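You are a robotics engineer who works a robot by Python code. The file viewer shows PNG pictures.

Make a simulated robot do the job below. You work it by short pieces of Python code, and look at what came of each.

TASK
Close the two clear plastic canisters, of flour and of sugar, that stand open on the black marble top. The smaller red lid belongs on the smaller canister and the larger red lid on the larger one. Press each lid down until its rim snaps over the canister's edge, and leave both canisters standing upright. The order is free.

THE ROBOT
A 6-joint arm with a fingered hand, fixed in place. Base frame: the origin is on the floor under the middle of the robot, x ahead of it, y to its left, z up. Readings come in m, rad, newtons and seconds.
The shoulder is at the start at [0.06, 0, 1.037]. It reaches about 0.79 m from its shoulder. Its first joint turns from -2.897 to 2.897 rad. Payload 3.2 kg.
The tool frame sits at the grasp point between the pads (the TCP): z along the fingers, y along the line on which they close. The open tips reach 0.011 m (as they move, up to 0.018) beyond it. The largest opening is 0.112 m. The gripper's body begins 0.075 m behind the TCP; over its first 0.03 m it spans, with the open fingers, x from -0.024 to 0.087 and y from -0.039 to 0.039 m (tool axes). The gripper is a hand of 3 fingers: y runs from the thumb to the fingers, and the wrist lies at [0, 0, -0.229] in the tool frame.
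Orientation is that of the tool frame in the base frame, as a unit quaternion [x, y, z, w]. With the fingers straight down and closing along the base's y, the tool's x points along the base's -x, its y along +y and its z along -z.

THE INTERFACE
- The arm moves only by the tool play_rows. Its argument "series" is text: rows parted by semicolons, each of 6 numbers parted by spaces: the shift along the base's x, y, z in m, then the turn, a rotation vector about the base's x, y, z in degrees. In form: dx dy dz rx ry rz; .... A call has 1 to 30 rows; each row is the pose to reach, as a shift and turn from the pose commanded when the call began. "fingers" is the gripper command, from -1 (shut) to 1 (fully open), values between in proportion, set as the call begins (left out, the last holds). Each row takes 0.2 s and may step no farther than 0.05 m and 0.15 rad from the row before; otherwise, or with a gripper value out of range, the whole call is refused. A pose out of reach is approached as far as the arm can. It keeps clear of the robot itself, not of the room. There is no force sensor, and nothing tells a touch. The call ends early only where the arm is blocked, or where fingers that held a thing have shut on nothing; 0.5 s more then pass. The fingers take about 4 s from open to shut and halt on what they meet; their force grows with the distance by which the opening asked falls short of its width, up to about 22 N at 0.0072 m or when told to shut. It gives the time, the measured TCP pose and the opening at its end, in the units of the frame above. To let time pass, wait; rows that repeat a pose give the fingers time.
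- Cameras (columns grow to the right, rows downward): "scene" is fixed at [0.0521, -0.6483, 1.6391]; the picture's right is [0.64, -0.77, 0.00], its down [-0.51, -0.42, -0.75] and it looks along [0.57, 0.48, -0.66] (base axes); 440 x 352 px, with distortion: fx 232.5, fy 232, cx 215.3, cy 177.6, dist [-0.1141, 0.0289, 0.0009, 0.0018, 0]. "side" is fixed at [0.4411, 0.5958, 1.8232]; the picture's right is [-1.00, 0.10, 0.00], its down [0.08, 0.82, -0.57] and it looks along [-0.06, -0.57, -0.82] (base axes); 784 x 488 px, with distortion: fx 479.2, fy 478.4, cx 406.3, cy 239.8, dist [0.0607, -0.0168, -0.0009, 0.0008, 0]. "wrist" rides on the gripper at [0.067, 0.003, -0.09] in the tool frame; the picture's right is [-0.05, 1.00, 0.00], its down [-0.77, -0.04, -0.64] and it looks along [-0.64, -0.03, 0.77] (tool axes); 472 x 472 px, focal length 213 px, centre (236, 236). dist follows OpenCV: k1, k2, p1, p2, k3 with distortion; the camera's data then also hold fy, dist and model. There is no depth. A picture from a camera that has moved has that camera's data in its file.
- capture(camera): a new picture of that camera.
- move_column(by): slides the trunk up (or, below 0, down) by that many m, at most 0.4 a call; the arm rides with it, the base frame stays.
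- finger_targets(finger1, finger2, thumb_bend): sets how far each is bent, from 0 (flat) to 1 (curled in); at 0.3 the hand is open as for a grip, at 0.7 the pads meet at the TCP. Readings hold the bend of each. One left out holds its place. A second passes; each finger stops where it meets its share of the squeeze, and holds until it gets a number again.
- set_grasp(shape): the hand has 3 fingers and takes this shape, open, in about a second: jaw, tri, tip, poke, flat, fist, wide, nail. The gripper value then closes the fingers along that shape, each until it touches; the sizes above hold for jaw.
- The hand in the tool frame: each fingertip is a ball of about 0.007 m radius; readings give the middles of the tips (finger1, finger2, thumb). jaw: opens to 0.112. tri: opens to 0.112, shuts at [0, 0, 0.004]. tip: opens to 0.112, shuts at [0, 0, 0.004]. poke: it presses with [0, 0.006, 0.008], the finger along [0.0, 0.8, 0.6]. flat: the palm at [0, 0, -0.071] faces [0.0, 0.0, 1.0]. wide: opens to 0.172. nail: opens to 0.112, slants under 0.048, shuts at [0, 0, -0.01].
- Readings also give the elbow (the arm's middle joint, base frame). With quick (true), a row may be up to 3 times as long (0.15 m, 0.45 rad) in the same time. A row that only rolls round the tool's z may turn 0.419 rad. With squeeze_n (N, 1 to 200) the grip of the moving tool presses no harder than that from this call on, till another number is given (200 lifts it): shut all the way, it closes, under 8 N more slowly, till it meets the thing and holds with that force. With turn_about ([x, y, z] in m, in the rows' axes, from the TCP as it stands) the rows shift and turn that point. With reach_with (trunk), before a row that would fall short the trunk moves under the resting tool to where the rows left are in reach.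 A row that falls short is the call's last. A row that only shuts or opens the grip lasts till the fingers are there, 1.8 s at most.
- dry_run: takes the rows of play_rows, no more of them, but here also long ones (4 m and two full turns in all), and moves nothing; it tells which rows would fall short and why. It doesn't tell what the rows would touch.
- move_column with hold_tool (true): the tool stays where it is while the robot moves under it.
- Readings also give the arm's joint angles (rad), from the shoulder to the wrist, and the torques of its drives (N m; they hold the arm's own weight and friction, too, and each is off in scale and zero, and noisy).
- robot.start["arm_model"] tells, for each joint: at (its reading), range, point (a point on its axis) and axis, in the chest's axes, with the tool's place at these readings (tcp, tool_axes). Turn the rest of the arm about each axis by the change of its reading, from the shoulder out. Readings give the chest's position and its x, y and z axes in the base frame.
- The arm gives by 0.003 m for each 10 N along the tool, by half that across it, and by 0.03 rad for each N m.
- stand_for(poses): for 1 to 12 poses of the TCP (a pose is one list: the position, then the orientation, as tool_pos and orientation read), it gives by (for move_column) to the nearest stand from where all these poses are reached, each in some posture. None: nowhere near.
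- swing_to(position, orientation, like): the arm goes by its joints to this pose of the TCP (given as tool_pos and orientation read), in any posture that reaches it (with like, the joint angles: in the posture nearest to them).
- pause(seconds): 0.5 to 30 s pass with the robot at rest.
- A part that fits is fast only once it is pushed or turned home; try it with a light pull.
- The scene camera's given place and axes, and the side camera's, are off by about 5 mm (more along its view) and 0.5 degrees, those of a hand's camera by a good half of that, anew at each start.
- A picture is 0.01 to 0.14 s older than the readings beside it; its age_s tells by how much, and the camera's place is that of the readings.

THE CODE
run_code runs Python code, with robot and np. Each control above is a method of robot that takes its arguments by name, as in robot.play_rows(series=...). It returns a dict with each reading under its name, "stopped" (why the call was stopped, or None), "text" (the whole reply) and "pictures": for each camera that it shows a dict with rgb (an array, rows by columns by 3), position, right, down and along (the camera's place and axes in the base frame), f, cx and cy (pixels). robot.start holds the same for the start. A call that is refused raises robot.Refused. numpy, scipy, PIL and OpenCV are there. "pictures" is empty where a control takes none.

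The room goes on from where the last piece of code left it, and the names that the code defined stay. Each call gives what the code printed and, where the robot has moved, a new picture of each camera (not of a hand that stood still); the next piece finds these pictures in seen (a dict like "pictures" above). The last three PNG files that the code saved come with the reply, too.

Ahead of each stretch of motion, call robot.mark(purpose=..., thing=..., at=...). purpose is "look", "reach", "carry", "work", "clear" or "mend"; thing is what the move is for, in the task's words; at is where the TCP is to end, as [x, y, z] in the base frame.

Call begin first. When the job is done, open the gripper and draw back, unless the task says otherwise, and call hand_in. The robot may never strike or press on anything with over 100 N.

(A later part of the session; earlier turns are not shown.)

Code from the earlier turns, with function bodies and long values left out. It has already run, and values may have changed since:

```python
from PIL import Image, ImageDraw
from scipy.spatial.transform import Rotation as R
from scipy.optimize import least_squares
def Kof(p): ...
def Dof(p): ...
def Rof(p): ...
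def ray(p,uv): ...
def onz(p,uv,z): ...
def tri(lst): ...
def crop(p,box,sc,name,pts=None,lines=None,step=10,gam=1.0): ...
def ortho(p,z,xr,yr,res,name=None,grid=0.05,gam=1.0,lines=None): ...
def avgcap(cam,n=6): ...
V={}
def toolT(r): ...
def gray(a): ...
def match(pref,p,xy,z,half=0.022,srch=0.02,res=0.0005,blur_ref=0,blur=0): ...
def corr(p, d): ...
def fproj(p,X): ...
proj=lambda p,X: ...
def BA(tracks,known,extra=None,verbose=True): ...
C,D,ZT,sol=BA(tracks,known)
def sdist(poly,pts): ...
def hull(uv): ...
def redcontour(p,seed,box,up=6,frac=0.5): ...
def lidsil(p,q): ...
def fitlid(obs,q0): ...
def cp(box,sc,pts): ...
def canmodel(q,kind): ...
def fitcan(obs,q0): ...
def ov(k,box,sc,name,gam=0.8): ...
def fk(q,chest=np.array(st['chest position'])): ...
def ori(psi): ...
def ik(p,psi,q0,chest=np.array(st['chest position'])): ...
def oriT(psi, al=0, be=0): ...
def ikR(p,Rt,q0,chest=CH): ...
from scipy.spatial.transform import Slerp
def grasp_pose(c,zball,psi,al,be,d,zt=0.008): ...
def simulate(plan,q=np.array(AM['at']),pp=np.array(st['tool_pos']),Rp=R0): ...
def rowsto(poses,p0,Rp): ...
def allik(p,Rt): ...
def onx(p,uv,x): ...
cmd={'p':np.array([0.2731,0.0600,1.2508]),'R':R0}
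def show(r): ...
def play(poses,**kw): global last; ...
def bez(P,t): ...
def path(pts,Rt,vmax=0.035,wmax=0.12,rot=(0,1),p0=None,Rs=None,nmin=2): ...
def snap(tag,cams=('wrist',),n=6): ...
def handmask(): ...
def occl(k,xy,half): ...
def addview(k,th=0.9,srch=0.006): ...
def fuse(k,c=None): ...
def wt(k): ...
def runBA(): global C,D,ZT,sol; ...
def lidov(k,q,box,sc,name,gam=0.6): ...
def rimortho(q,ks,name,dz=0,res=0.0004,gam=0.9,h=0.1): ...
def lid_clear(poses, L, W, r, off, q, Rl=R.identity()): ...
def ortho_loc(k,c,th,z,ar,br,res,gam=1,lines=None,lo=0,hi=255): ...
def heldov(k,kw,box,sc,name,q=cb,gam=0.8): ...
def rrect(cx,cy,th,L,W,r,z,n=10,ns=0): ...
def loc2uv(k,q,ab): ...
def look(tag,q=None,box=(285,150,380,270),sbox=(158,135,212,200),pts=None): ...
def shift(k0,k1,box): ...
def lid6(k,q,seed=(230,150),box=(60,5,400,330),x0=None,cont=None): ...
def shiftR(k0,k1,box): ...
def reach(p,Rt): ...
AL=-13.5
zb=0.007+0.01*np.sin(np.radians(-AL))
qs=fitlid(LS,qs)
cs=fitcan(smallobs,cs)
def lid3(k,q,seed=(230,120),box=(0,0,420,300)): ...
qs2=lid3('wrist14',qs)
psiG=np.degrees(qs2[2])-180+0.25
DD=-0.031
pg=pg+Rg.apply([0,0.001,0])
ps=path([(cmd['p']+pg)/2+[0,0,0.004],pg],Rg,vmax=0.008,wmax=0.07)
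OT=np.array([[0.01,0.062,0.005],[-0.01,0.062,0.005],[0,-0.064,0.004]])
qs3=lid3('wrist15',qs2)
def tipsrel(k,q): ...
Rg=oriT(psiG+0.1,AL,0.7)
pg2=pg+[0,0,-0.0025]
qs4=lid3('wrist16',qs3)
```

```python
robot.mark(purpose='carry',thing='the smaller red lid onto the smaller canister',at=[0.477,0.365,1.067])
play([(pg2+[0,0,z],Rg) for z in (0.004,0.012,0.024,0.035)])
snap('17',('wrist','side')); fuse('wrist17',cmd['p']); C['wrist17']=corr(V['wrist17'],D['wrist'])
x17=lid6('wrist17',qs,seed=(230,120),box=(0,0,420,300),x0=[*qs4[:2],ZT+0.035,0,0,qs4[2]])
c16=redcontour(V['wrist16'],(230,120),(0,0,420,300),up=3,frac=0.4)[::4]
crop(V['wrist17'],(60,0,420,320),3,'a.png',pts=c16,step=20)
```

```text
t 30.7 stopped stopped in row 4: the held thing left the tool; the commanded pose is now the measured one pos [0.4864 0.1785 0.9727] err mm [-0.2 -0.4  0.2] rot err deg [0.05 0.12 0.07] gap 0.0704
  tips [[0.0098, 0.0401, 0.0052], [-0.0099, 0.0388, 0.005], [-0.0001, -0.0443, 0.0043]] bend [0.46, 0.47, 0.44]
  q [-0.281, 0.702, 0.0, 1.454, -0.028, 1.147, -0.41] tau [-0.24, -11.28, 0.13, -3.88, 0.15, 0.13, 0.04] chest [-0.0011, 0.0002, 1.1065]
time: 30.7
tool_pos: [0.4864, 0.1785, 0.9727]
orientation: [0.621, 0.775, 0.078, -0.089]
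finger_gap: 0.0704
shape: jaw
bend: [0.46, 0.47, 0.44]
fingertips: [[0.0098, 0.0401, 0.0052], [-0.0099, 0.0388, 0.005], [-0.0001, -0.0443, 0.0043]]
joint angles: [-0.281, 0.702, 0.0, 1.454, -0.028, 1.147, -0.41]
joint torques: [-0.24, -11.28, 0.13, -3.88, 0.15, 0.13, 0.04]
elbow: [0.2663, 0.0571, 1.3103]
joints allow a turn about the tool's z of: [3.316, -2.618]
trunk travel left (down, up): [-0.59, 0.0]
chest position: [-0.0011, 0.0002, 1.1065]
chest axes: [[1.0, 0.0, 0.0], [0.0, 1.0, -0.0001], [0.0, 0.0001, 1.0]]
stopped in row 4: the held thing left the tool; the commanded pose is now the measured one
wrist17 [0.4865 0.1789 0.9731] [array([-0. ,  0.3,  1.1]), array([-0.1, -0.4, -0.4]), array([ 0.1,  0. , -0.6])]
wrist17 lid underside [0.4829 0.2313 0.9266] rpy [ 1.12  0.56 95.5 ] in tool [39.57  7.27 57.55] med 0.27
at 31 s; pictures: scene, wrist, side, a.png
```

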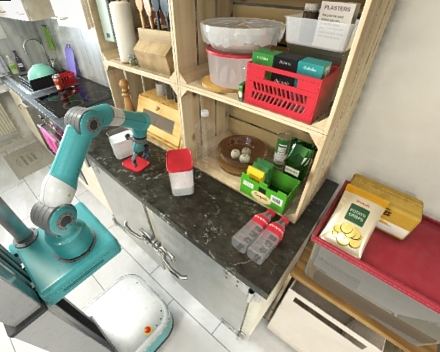

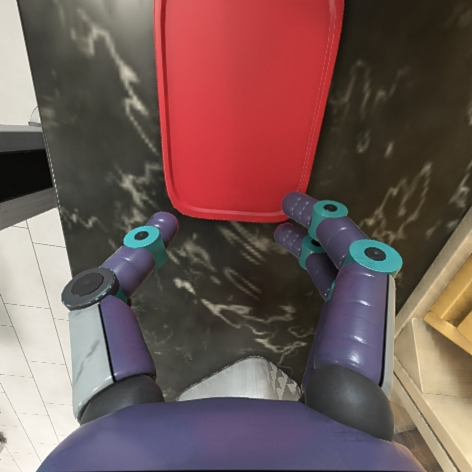

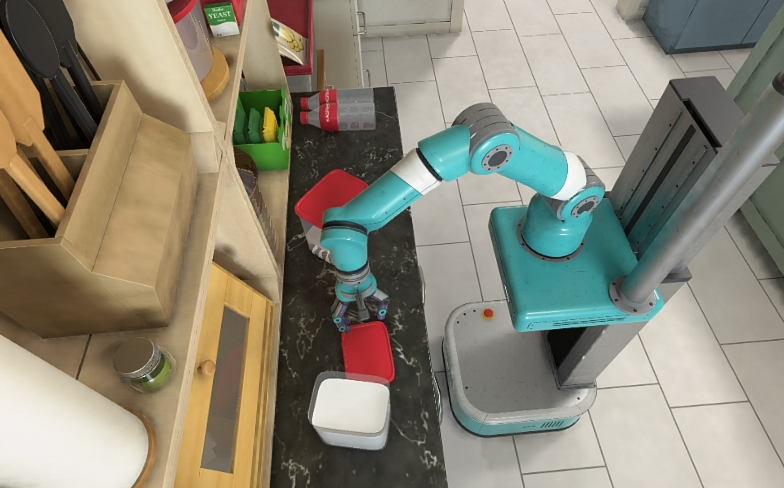

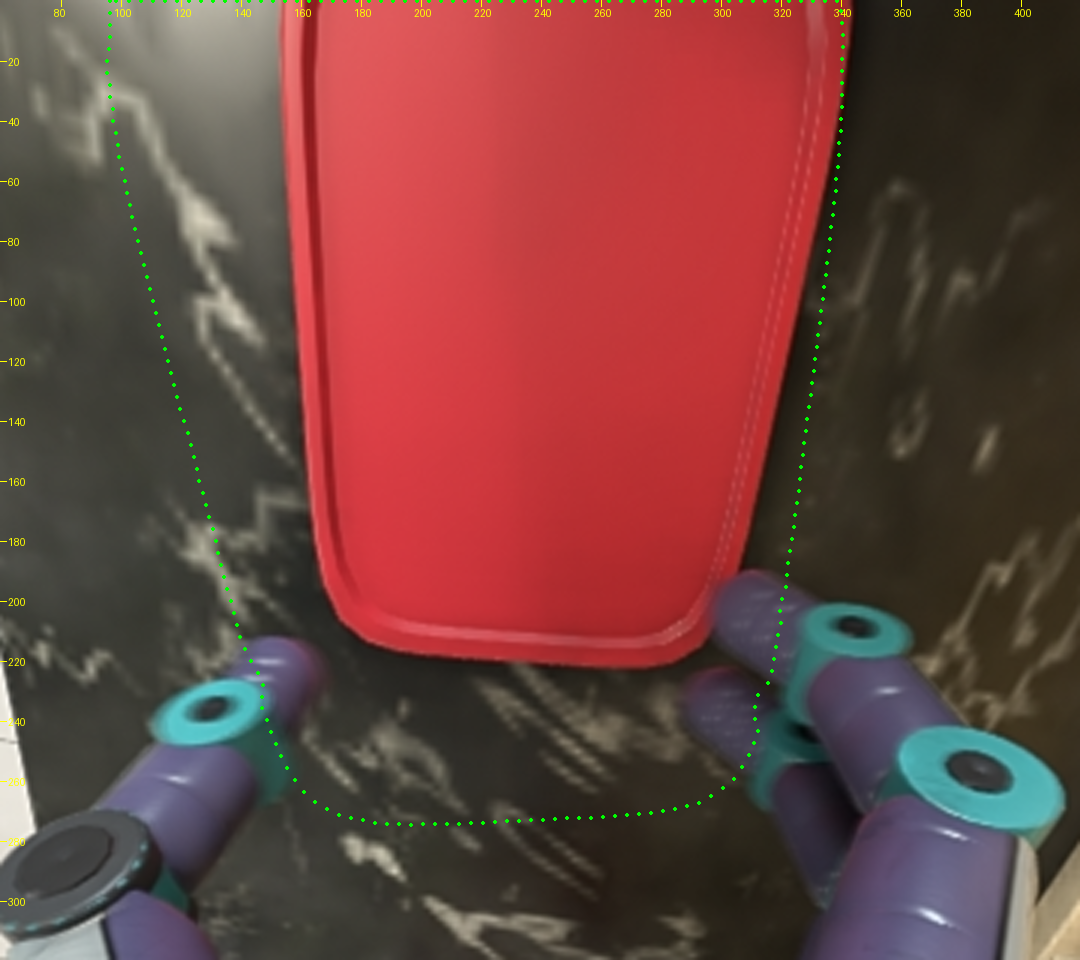

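```python
cmd['p']=(cmd['p']+np.array(last['tool_pos']))/2
qs5=lid3('wrist17',np.r_[x17[:2],x17[5],qs[3:]],box=(0,0,420,188))
qs5=np.r_[x17[:2],x17[5],qs[3:]]
print('small can moved px',shift('side0','side17',(305,390,395,455)))
psiC=np.degrees(cs[2])
pc,Rc=grasp_pose(cs,1.033,psiC,18,4,0,zt=0.005); pc=pc+Rc.apply([0,0.001,0])
pre=pc+Rc.apply([0,0,-0.06])+[-0.008,0.002,0]
ps=path([cmd['p']+[-0.01,-0.005,0.10],(0.455,0.25,1.125),pre],Rc,vmax=0.03,rot=(0.1,1))
HP=np.array([[0.01,0.063,0.005],[-0.01,0.063,0.005],[0,-0.064,0.004],[0.083,0.01,-0.08],[0.083,-0.01,-0.08],[-0.04,0,-0.09]])
def clear_can(poses,q,pts=HP):
    o=[]
    for p,Rt in poses:
        X=p+Rt.apply(pts); d=sdist(rrect(*q[:6],0)[:,:2],X[:,:2])
        o.append(np.hypot(np.maximum(d,0),np.maximum(X[:,2]-ZT-q[6],0)).min()-0.007)
    return np.round(o,3)
print(pc,pre); print(clear_can(ps,cs)); print(np.round([reach(*x) for x in ps],3),reach(pc,Rc))
print(robot.dry_run(series=rowsto(ps+[(pc,Rc)],cmd['p'],cmd['R']))['text'])
cs_new=cs.copy(); cs_new[0]-=0.043; cs_new[1]-=0.002; cs_new[2]=np.radians(5)
for al,d in ((0,0.02),(2,0.015),(3,0.015),(3,0.018)):
    g=grasp_pose(qs5,ZT+0.0075,np.degrees(qs5[2])-180,-al,0,-d,zt=0.005)
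    print(al,d,'camera clearance at pick',clear_can([g],cs_new),'reach',[round(reach(*grasp_pose(cs_new,z+0.0075,5-180,-al,0,-d,zt=0.005)),4) for z in (1.054,1.066)])
```

```text
[0.483  0.2298] 95.48242186660198 0.36263458273824223 0.21556119384878963
small can moved px (array([ 0.02, -0.01]), 1.0)
[0.50674039 0.35929845 1.03781346] [0.47977713 0.36139307 1.09473784]
[0.073 0.08  0.082 0.069 0.054 0.042 0.034 0.034 0.038 0.039 0.035 0.03
 0.029]
[0.464 0.467 0.47  0.475 0.479 0.485 0.492 0.499 0.508 0.517 0.528 0.538
 0.543] 0.5408080526332004
every row is in reach
fingertips at the last pose, as now bent (base frame): [[0.501, 0.371, 1.031], [0.519, 0.364, 1.037], [0.506, 0.349, 1.034]]
0 0.02 camera clearance at pick [0.012] reach [np.float64(0.5574), np.float64(0.5616)]
2 0.015 camera clearance at pick [0.01] reach [np.float64(0.555), np.float64(0.5592)]
3 0.015 camera clearance at pick [0.011] reach [np.float64(0.5519), np.float64(0.5561)]
3 0.018 camera clearance at pick [0.014] reach [np.float64(0.5497), np.float64(0.5539)]
at 33 s; pictures: scene, wrist, side
```

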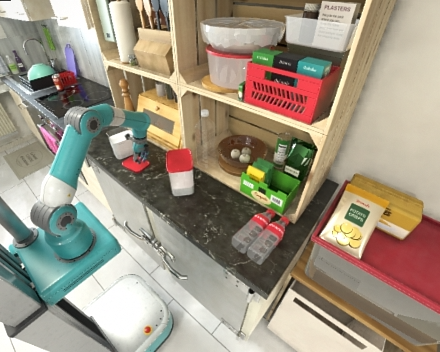

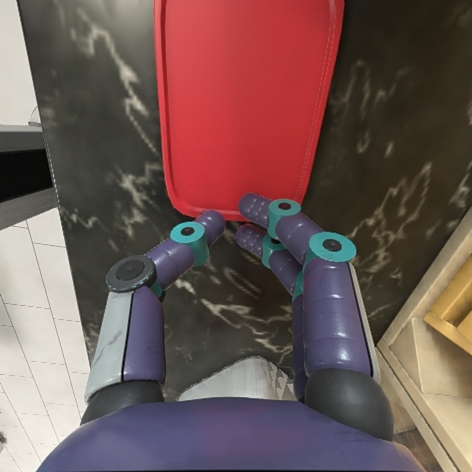

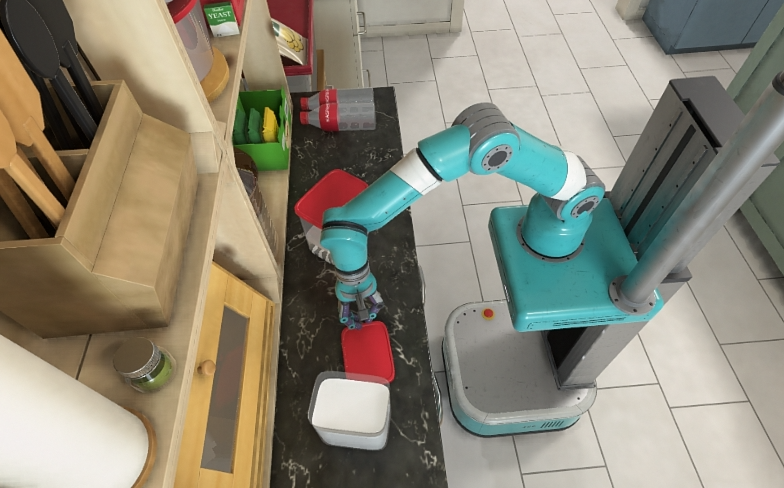

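```python
robot.mark(purpose='reach',thing='the smaller canister, to set it within reach',at=pc.round(3).tolist())
ps=path([cmd['p']+[-0.01,-0.005,0.10],(0.455,0.25,1.125),pre],Rc,vmax=0.02,wmax=0.09,rot=(0.1,1)); print(len(ps))
play(ps,fingers=1,squeeze_n=200)
snap('18',('wrist','side','scene')); fuse('wrist18',cmd['p']); C['wrist18']=corr(V['wrist18'],D['wrist'])
ortho_loc('wrist18',cs,cs[2],ZT+cs[6],(-0.085,0.085),(-0.075,0.075),0.00017,lines=[(rrect(*cs[:6],0,ns=12),'lime')],hi=255,gam=0.9).save('a.png')
crop(V['wrist18'],(40,60,440,360),3,'b.png',step=20)
```

```text
17
t 36.8 stopped None pos [0.4784 0.3615 1.0952] err mm [-1.4  0.1  0.5] rot err deg [-0.14  0.04 -0.13] gap 0.1118
  tips [[0.0095, 0.0634, 0.005], [-0.0096, 0.0627, 0.0046], [0.0, -0.064, 0.0037]] bend [0.3, 0.3, 0.29]
  q [-0.806, 0.822, 0.0, 0.766, -0.714, 1.593, -0.977] tau [-0.51, -12.92, 0.04, -4.06, -0.09, -0.23, 0.12] chest [-0.0011, 0.0003, 1.1065]
wrist18 [0.4793 0.3616 1.0955] [array([0.4, 0.2, 1. ]), array([-0.9, -0.1, -0.3]), array([ 0.5, -0.2, -0.7])]
at 37 s; pictures: scene, wrist, side, a.png, b.png
```

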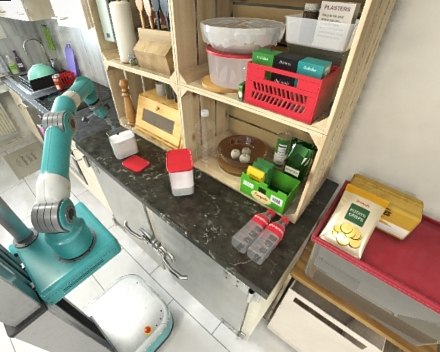

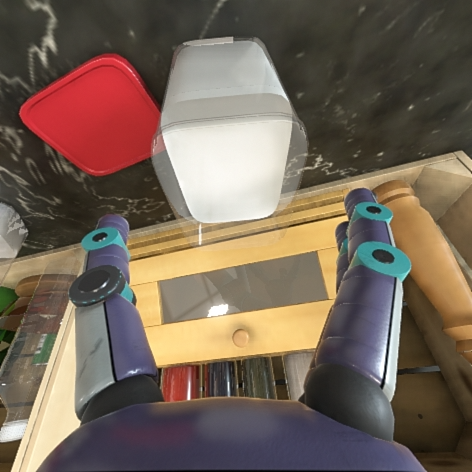

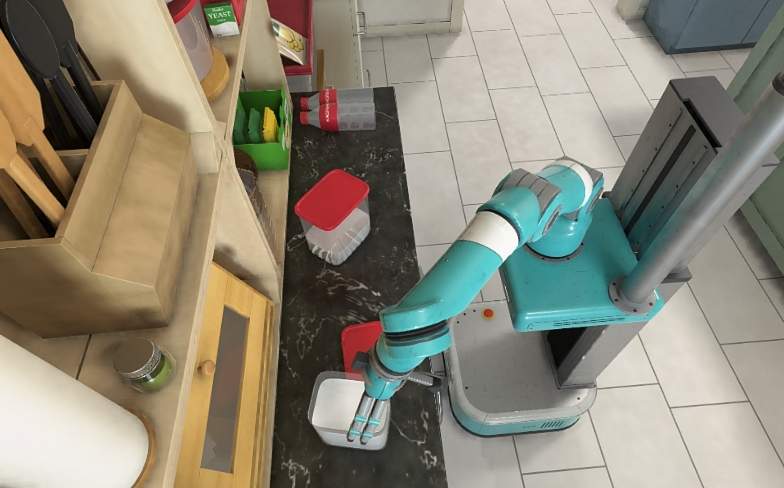

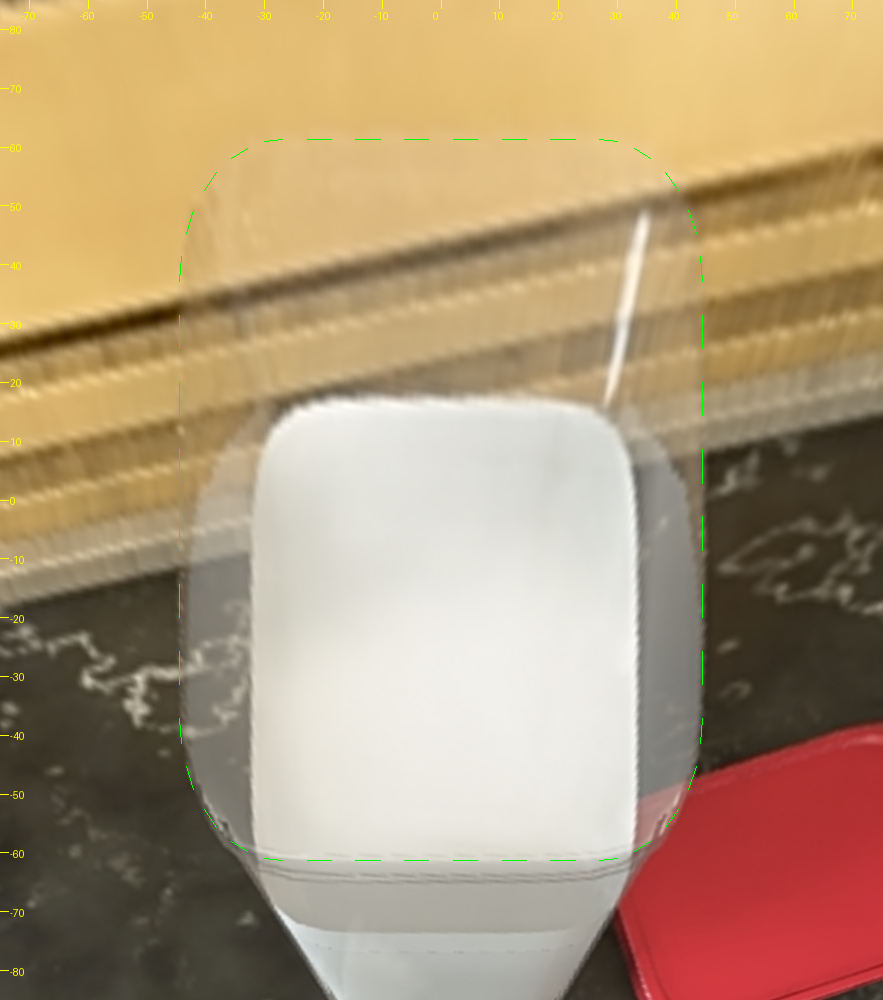

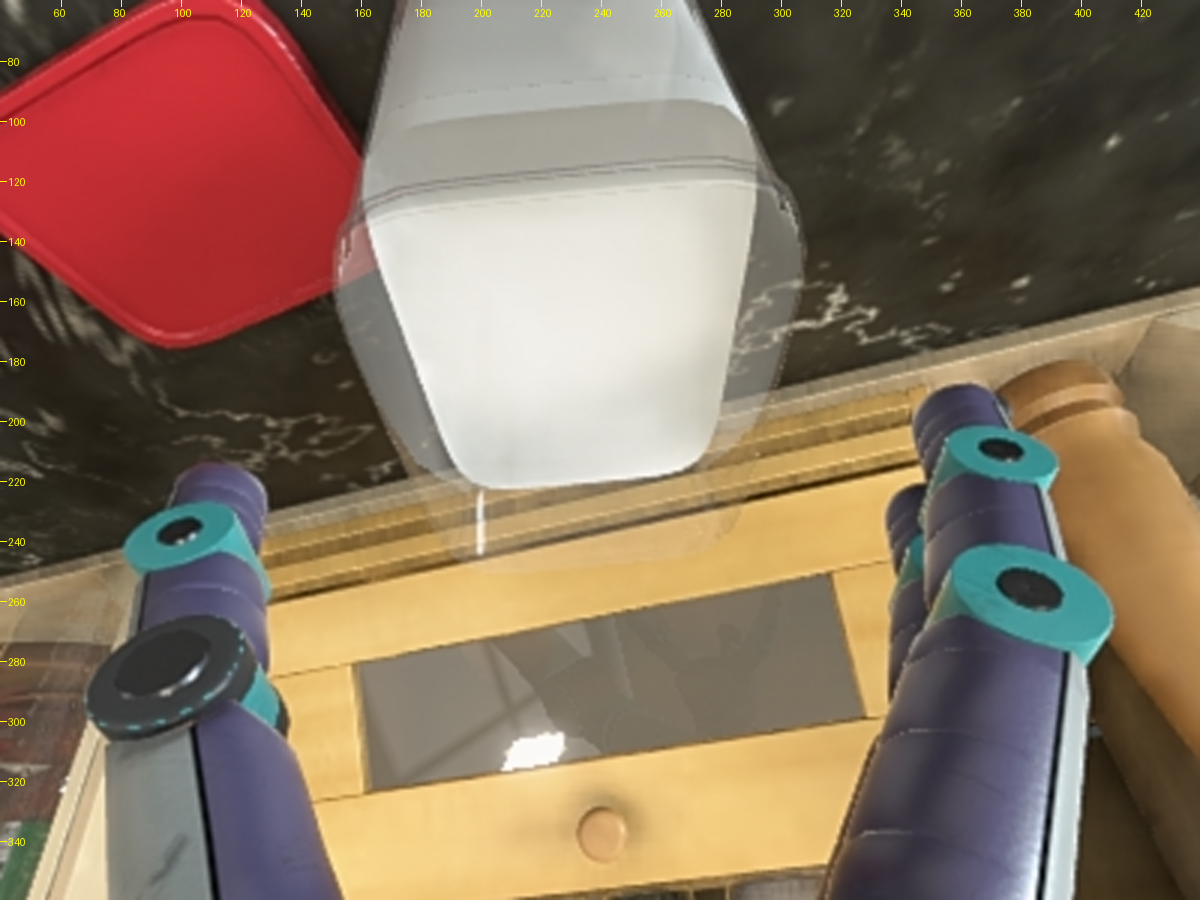

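```python
play(path([pc+Rc.apply([0,0,-0.03]),pc],Rc,vmax=0.016))
play([(pc,Rc)],fingers=-1)
snap('19',('wrist','side','scene')); fuse('wrist19',cmd['p']); C['wrist19']=corr(V['wrist19'],D['wrist'])
crop(V['wrist19'],(20,0,452,340),3,'a.png',step=20)
crop(V['side19'],(295,340,415,465),8,'b.png',gam=0.8)
```

```text
t 38.4 stopped None pos [0.5083 0.3591 1.0376] err mm [ 1.6 -0.2 -0.2] rot err deg [ 0.1   0.13 -0.09] gap 0.1118
  tips [[0.0095, 0.0634, 0.005], [-0.0096, 0.0627, 0.0046], [0.0, -0.064, 0.0037]] bend [0.3, 0.3, 0.29]
  q [-0.764, 0.922, 0.0, 0.792, -0.646, 1.426, -0.923] tau [-0.27, -14.16, 0.08, -3.91, -0.05, -0.2, 0.11] chest [-0.001, 0.0004, 1.1065]
t 40.5 stopped None pos [0.5082 0.359  1.0372] err mm [ 1.5 -0.3 -0.6] rot err deg [-0.03 -0.1  -0.12] gap 0.0812
  tips [[0.0099, 0.0471, 0.0035], [-0.0099, 0.047, 0.0049], [-0.0005, -0.05, 0.0024]] bend [0.42, 0.41, 0.41]
  q [-0.764, 0.922, 0.0, 0.796, -0.646, 1.421, -0.922] tau [-0.37, -14.8, 0.1, -4.41, -0.03, -0.43, 0.12] chest [-0.0011, 0.0002, 1.1065]
wrist19 [0.5073 0.359  1.0379] [array([-0.3, -0.3,  0.7]), array([ 0.9, -0. , -0.7]), array([-0.6,  0.3, -0.1])]
at 40 s; pictures: scene, wrist, side, a.png, b.png
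```

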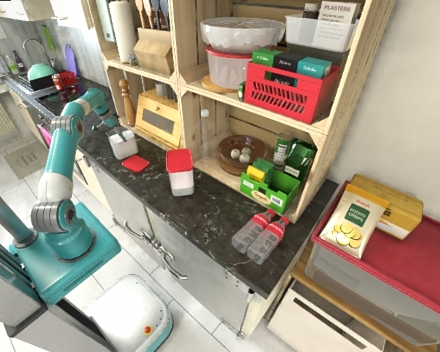

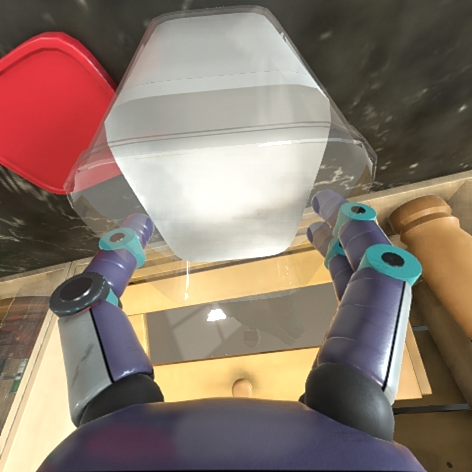

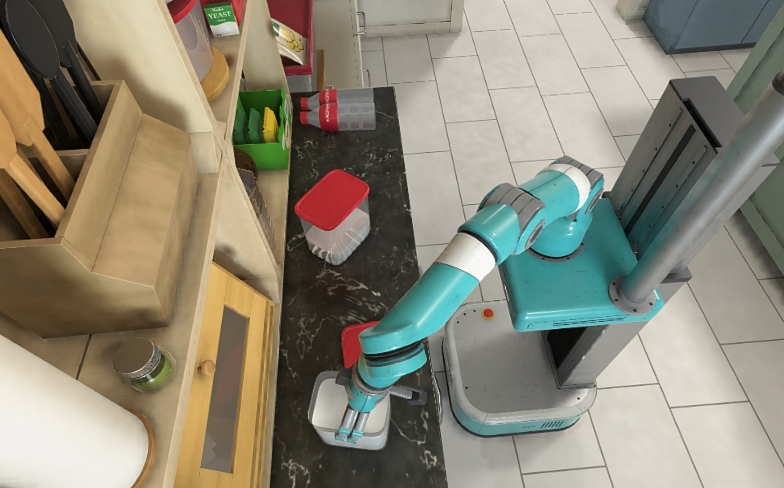

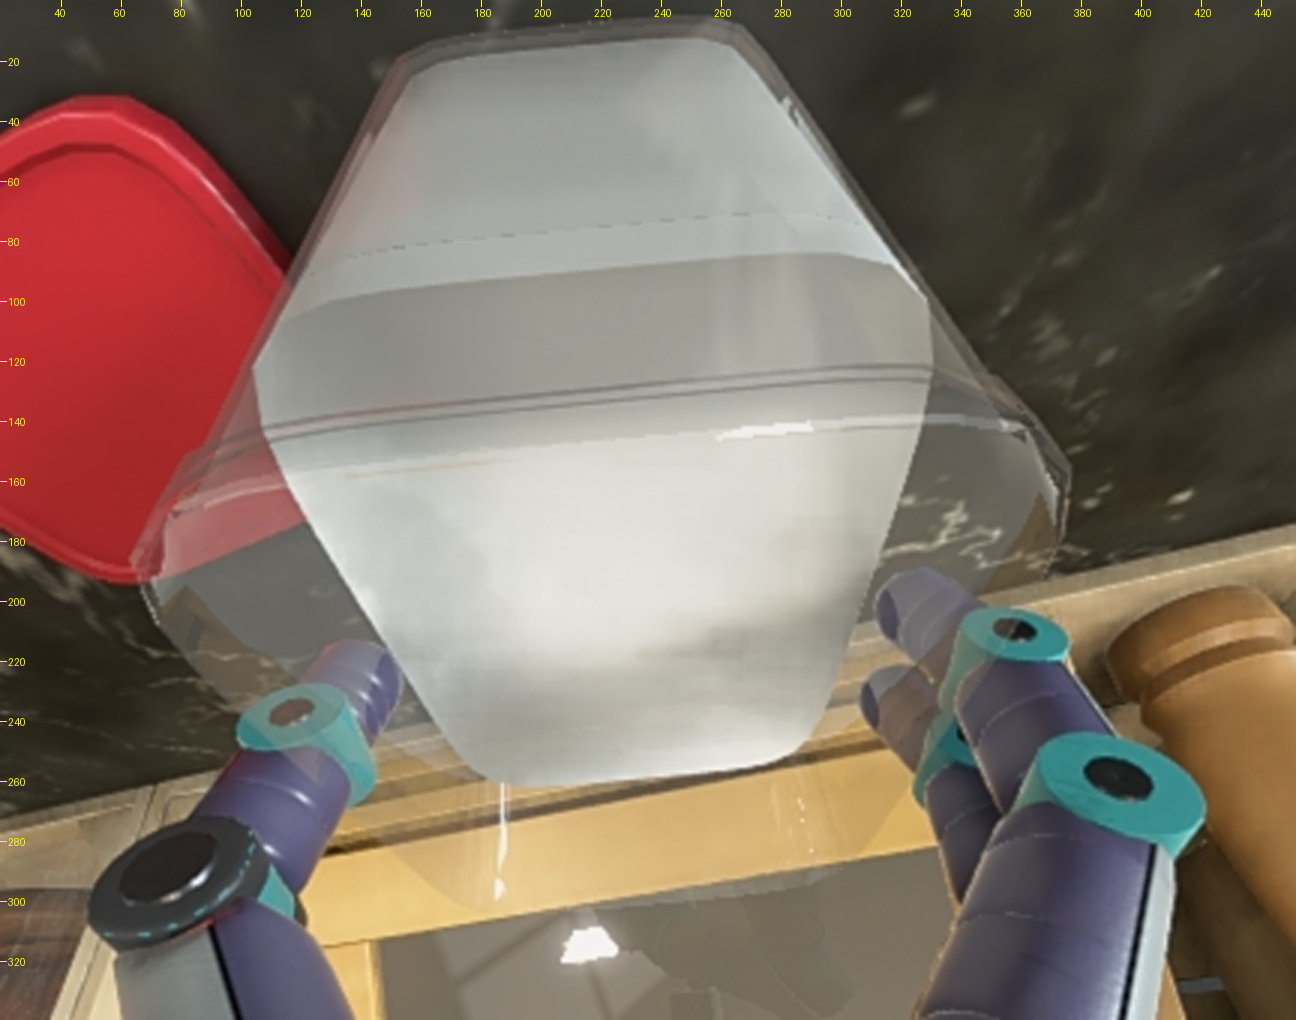

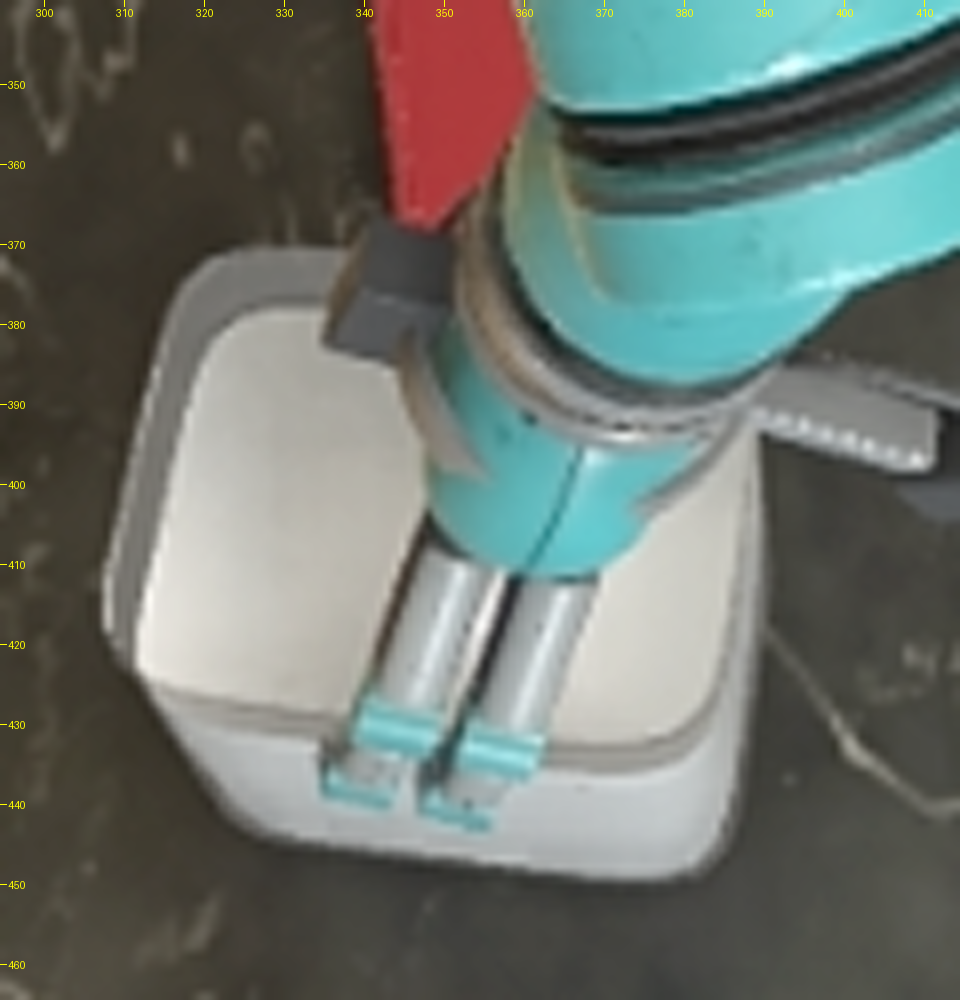

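```python
dR=R.from_euler('z',cs_new[2]-cs[2]); c0=np.array([cs[0],cs[1],0]); c1=np.array([cs_new[0],cs_new[1],0])
pc2=c1+dR.apply(pc-c0); Rc2=dR*Rc
robot.mark(purpose='carry',thing='the smaller canister, 4 cm nearer',at=pc2.round(3).tolist())
sl=Slerp([0,1],R.concatenate([Rc,Rc2]))
prof=[(0,0.003),(0,0.006),(0.04,0.008),(0.18,0.009),(0.39,0.009),(0.61,0.009),(0.82,0.009),(0.96,0.008),(1,0.006),(1,0.003),(1,-0.0005)]
play([(pc+(pc2-pc)*t+[0,0,z],sl(t)) for t,z in prof])
snap('20',('wrist','side')); fuse('wrist20',cmd['p']); C['wrist20']=corr(V['wrist20'],D['wrist'])
print('canister in hand px',shift('wrist19','wrist20',(130,60,310,275)))
if last['stopped'] is None and last['finger_gap']>0.075:
    robot.mark(purpose='clear',thing='the smaller canister',at=(pc2+[-0.01,0,0.055]).round(3).tolist())
    play([(cmd['p'],cmd['R'])],fingers=1)
    snap('21',('wrist','side')); fuse('wrist21',cmd['p']); C['wrist21']=corr(V['wrist21'],D['wrist'])
    ortho_loc('wrist21',cs_new,cs_new[2],ZT+cs[6],(-0.085,0.085),(-0.075,0.075),0.00017,lines=[(rrect(*cs_new[:6],0,ns=12),'lime')],hi=255,gam=0.9).save('a.png')
```

```text
t 42.9 stopped None pos [0.4639 0.3565 1.0372] err mm [ 0.4 -0.3 -0.1] rot err deg [-0.18 -0.06  0.25] gap 0.0805
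  tips [[0.0099, 0.0471, 0.0035], [-0.0099, 0.047, 0.0049], [-0.0005, -0.05, 0.0024]] bend [0.42, 0.41, 0.41]
  q [-0.789, 0.698, 0.0, 1.22, -0.485, 1.107, -1.073] tau [-0.53, -15.48, 0.06, -5.44, -0.2, -0.47, 0.07] chest [-0.0007, 0.0006, 1.1065]
wrist20 [0.4634 0.3568 1.0376] [array([-0.6,  0.3,  0.8]), array([ 0.5, -0.3, -0.4]), array([ 0.1,  0. , -0.3])]
canister in hand px (array([-0.77, -1.23]), 0.81)
t 44.2 stopped None pos [0.4624 0.3561 1.0382] err mm [-1.1 -0.7  0.9] rot err deg [-0.06 -0.17  0.26] gap 0.1112
  tips [[0.0103, 0.0628, 0.0047], [-0.0095, 0.063, 0.0047], [-0.0002, -0.064, 0.0018]] bend [0.29, 0.3, 0.31]
  q [-0.789, 0.696, 0.0, 1.223, -0.485, 1.105, -1.072] tau [-0.28, -12.03, 0.08, -4.04, -0.09, -0.14, 0.06] chest [-0.0011, 0.0003, 1.1065]
wrist21 [0.4625 0.3567 1.0382] [array([-1. ,  0.4,  0.8]), array([-0.1, -0.6,  0. ]), array([ 1.1,  0.2, -0.9])]
at 44 s; pictures: scene, wrist, side, a.png
```

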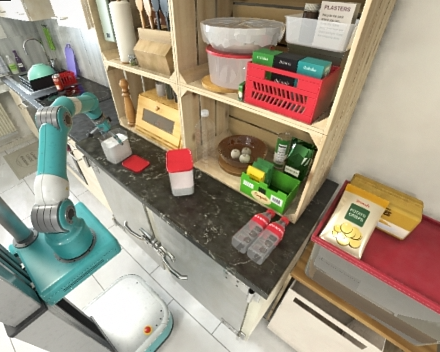

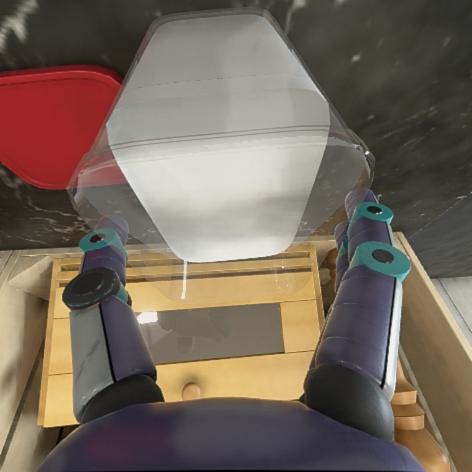

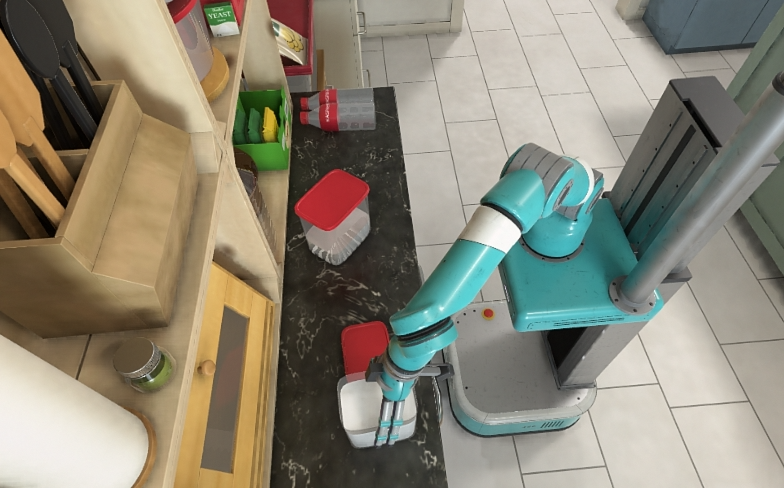

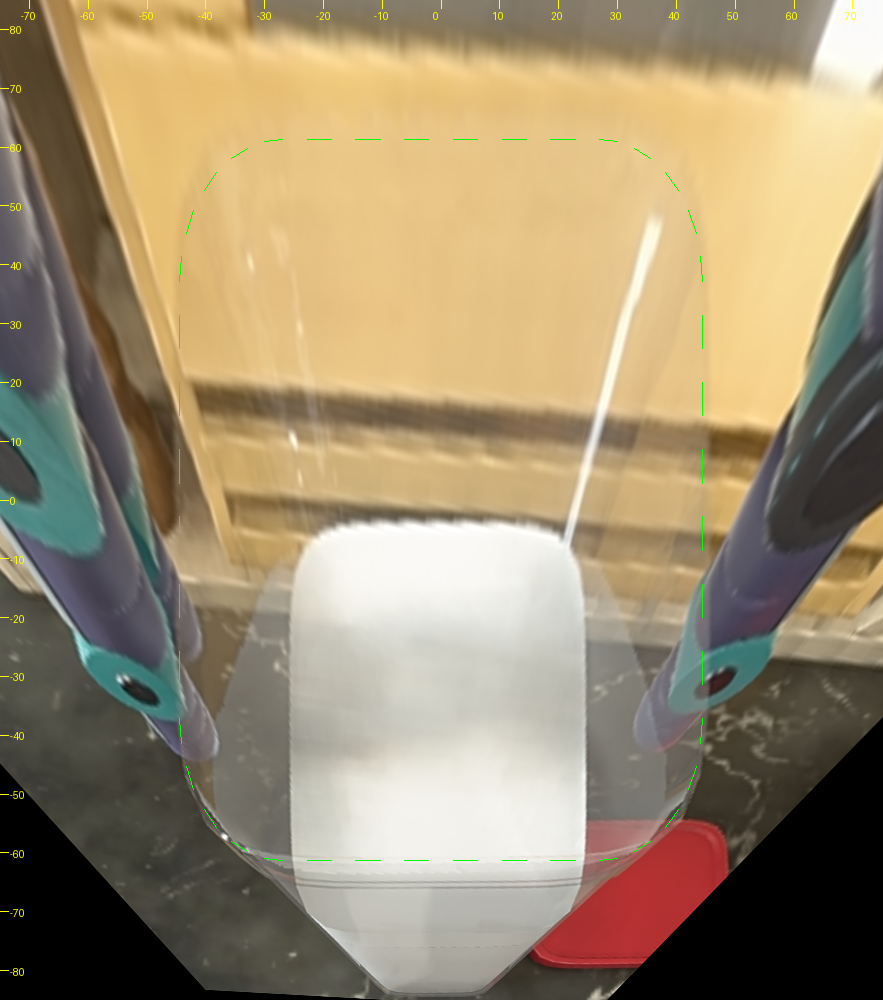

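```python
AL=-3; DD=-0.016; zb=0.007+0.01*np.sin(np.radians(-AL))
qs5[1]=0.2305
pg,Rg=grasp_pose(qs5,ZT+zb,np.degrees(qs5[2])-180+0.1,AL,0.3,DD,zt=0.0045)
hov=pg+[0,-0.004,0.04]; p0=cmd['p'].copy()
up=[(p0+Rc2.apply([0,0,-z]),Rc2) for z in (0.008,0.024,0.045)]
ps=path([up[-1][0]+[-0.005,-0.02,0.045],(0.48,0.19,1.15),hov],Rg,vmax=0.028,p0=up[-1][0],rot=(0,0.8))
cl=clear_can(up+ps+[(pg,Rg)],cs_new); print(cl); print(np.round([reach(*x) for x in up+ps],3))
dr=robot.dry_run(series=rowsto(up+ps,cmd['p'],cmd['R']))['text']; print(dr)
if dr.startswith('every') and cl.min()>0.007:
    robot.mark(purpose='reach',thing='the smaller red lid',at=pg.round(3).tolist())
    play(up+ps)
    snap('22',('wrist','side','scene')); fuse('wrist22',cmd['p']); C['wrist22']=corr(V['wrist22'],D['wrist'])
    qs6=lid3('wrist22',qs5); tipsrel('wrist22',qs6)
    lidov('wrist22',qs6,(60,0,420,320),3,'a.png',gam=0.8)
    ortho_loc('side22',cs_new,cs_new[2],ZT+cs[6],(-0.085,0.085),(-0.075,0.095),0.0002,lines=[(rrect(*cs_new[:6],0,ns=12),'lime')],hi=255,gam=0.7).save('b.png')
```

```text
[0.012 0.011 0.018 0.02  0.025 0.031 0.037 0.043 0.047 0.049 0.049 0.047
 0.045 0.048 0.056 0.066 0.079 0.062 0.039 0.022 0.017 0.013]
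[0.497 0.498 0.5   0.502 0.506 0.51  0.513 0.515 0.517 0.517 0.517 0.516
 0.514 0.512 0.509 0.505 0.501 0.493 0.486 0.482 0.48 ]
every row is in reach
fingertips at the last pose, as now bent (base frame): [[0.546, 0.227, 0.974], [0.548, 0.207, 0.973], [0.421, 0.204, 0.975]]
t 48.9 stopped None pos [0.4836 0.21   0.9787] err mm [-0.8 -0.3  0.5] rot err deg [ 0.23 -0.    0.16] gap 0.1113
  tips [[0.0103, 0.0628, 0.0047], [-0.0095, 0.063, 0.0047], [-0.0002, -0.064, 0.0018]] bend [0.29, 0.3, 0.31]
  q [-0.435, 0.733, 0.0, 1.344, -0.278, 1.225, -0.035] tau [0.0, -12.07, 0.11, -3.95, 0.0, 0.08, 0.04] chest [-0.0012, 0.0002, 1.1065]
wrist22 [0.4844 0.2101 0.9794] [array([ 0.7, -0.1,  1.8]), array([-0.8, -0.1, -0.7]), array([ 0.1,  0.2, -1.1])]
[0.4831 0.2322] 95.58805760190624 0.4789577153838917 0.3056354445991959
tips in lid frame [[-0.0113 -0.062   0.0494]
 [-0.0311 -0.0622  0.0483]
 [-0.0223  0.0648  0.051 ]]
at 49 s; pictures: scene, wrist, side, a.png, b.png
```

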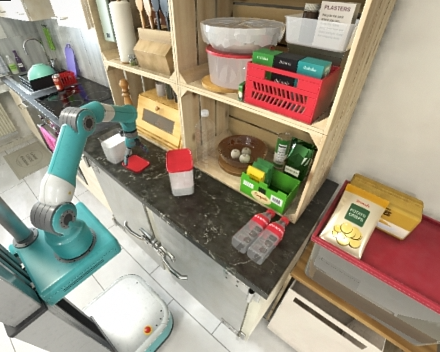

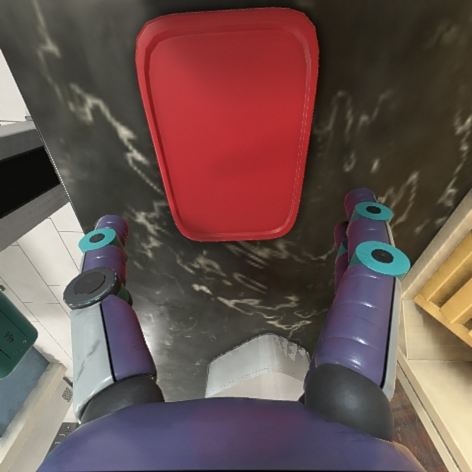

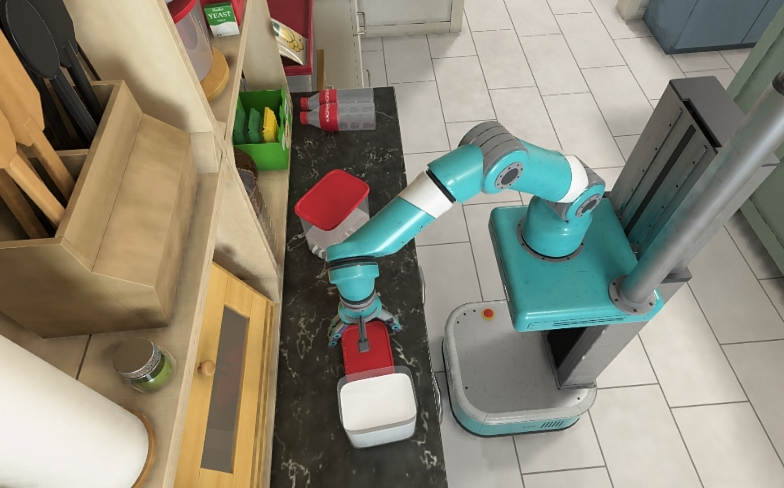

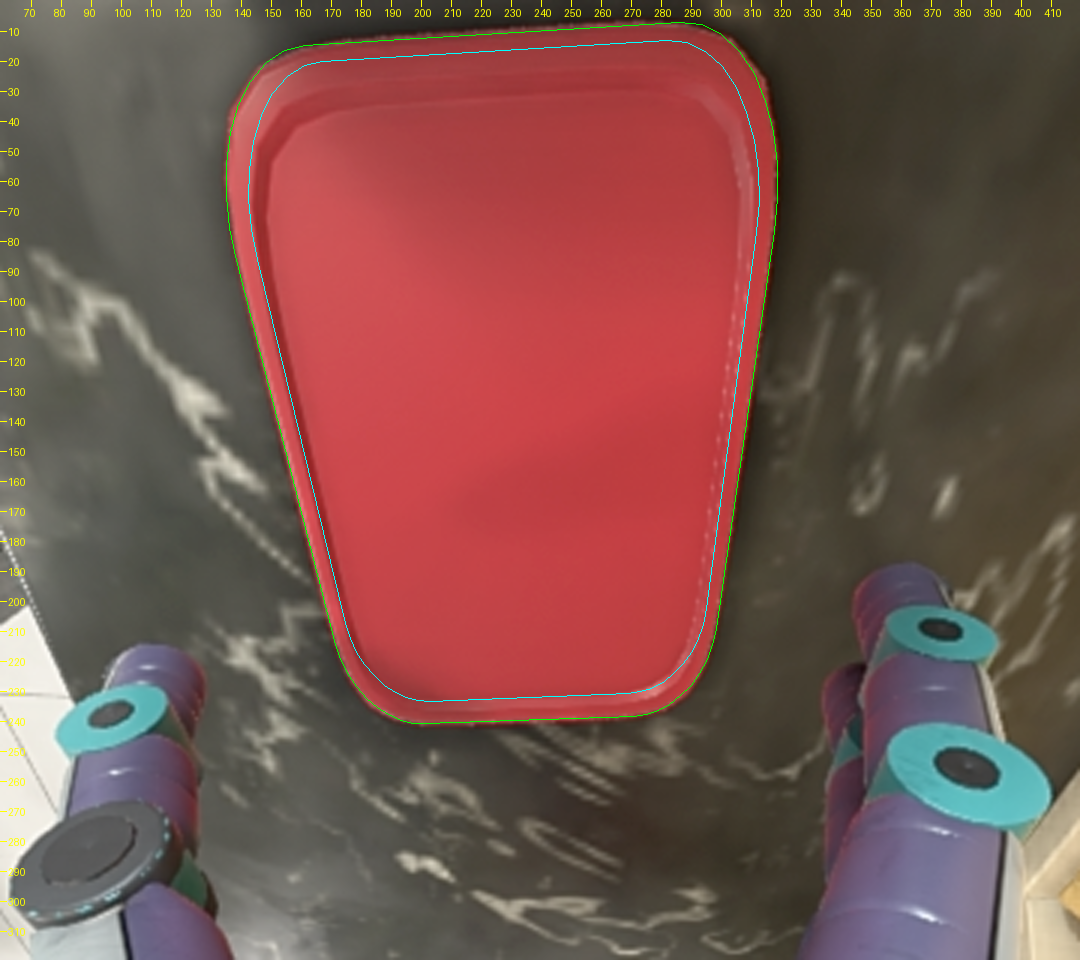

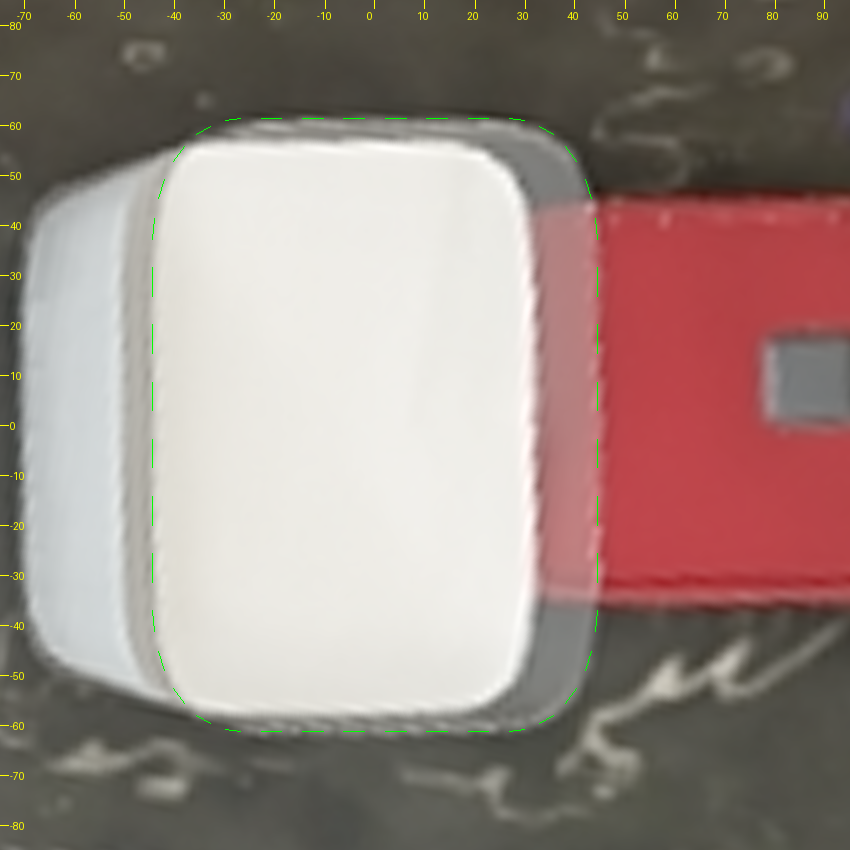

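```python
pg,Rg=grasp_pose(qs6,ZT+zb,np.degrees(qs6[2])-180,AL,0.6,DD,zt=0.0045); pg[2]=0.9369; pg=pg+Rg.apply([0,0.001,0])
cn=cs_new.copy(); print(pg,clear_can([(pg,Rg)],cn))
play(path([pg+[0,0,0.018],pg],Rg,vmax=0.014))
snap('23'); fuse('wrist23',cmd['p']); C['wrist23']=corr(V['wrist23'],D['wrist'])
q23=lid3('wrist23',qs6); tipsrel('wrist23',q23)
if np.linalg.norm(q23[:2]-qs6[:2])<0.003:
    play([(pg,Rg)],fingers=-1)
    snap('24',('wrist','side')); fuse('wrist24',cmd['p']); C['wrist24']=corr(V['wrist24'],D['wrist'])
    q24=lid3('wrist24',qs6); tipsrel('wrist24',q24)
    x24=lid6('wrist24',qs,seed=(230,120),box=(0,0,420,300),x0=[*q24[:2],ZT,0,0,q24[2]])
    lidov('wrist24',q23,(60,0,420,320),3,'a.png',gam=0.8)
```

```text
[0.48559301 0.21608623 0.93691047] [0.011]
t 50.2 stopped None pos [0.4856 0.2171 0.9375] err mm [0.  1.  0.6] rot err deg [-0.19  0.03  0.23] gap 0.1113
  tips [[0.0103, 0.0628, 0.0047], [-0.0095, 0.063, 0.0047], [-0.0002, -0.064, 0.0018]] bend [0.29, 0.3, 0.31]
  q [-0.45, 0.81, 0.0, 1.365, -0.246, 1.103, 0.019] tau [-0.3, -12.72, 0.07, -3.61, 0.05, -0.05, 0.1] chest [-0.0011, 0.0003, 1.1065]
wrist23 [0.4856 0.2169 0.9376] [array([0.1, 0.6, 0.7]), array([-0. ,  0.2, -0.1]), array([-0. , -0.8, -0.7])]
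[0.483  0.2323] 95.62328350090847 0.39376703895895243 -0.26283835487490814
tips in lid frame [[-0.0048 -0.064   0.0078]
 [-0.0246 -0.0642  0.0069]
 [-0.0159  0.0628  0.0089]]
t 51.9 stopped None pos [0.4854 0.2166 0.9362] err mm [-0.2  0.5 -0.7] rot err deg [-0.19  0.03  0.23] gap 0.0901
  tips [[0.0096, 0.0513, 0.0041], [-0.0102, 0.0506, 0.0048], [0.0, -0.0521, 0.0045]] bend [0.39, 0.39, 0.38]
  q [-0.45, 0.81, 0.0, 1.365, -0.246, 1.105, 0.017] tau [-0.18, -11.83, 0.12, -3.64, 0.02, 0.03, 0.03] chest [-0.0012, 0.0002, 1.1065]
wrist24 [0.4853 0.2169 0.9374] [array([-0.4,  1.1,  1.6]), array([ 0.1, -0.3, -1.2]), array([ 0.3, -0.8, -0.5])]
[0.4838 0.2325] 96.31176901729566 1.0627537509724045 -1.073651964095754
tips in lid frame [[-0.0064 -0.0512  0.0081]
 [-0.0261 -0.0503  0.0064]
 [-0.015   0.0523  0.0062]]
wrist24 lid underside [0.4836 0.2328 0.9253] rpy [-0.59  0.13 96.13] in tool [15.32 -0.26 12.88] med 0.37
at 52 s; pictures: scene, wrist, side, a.png
```

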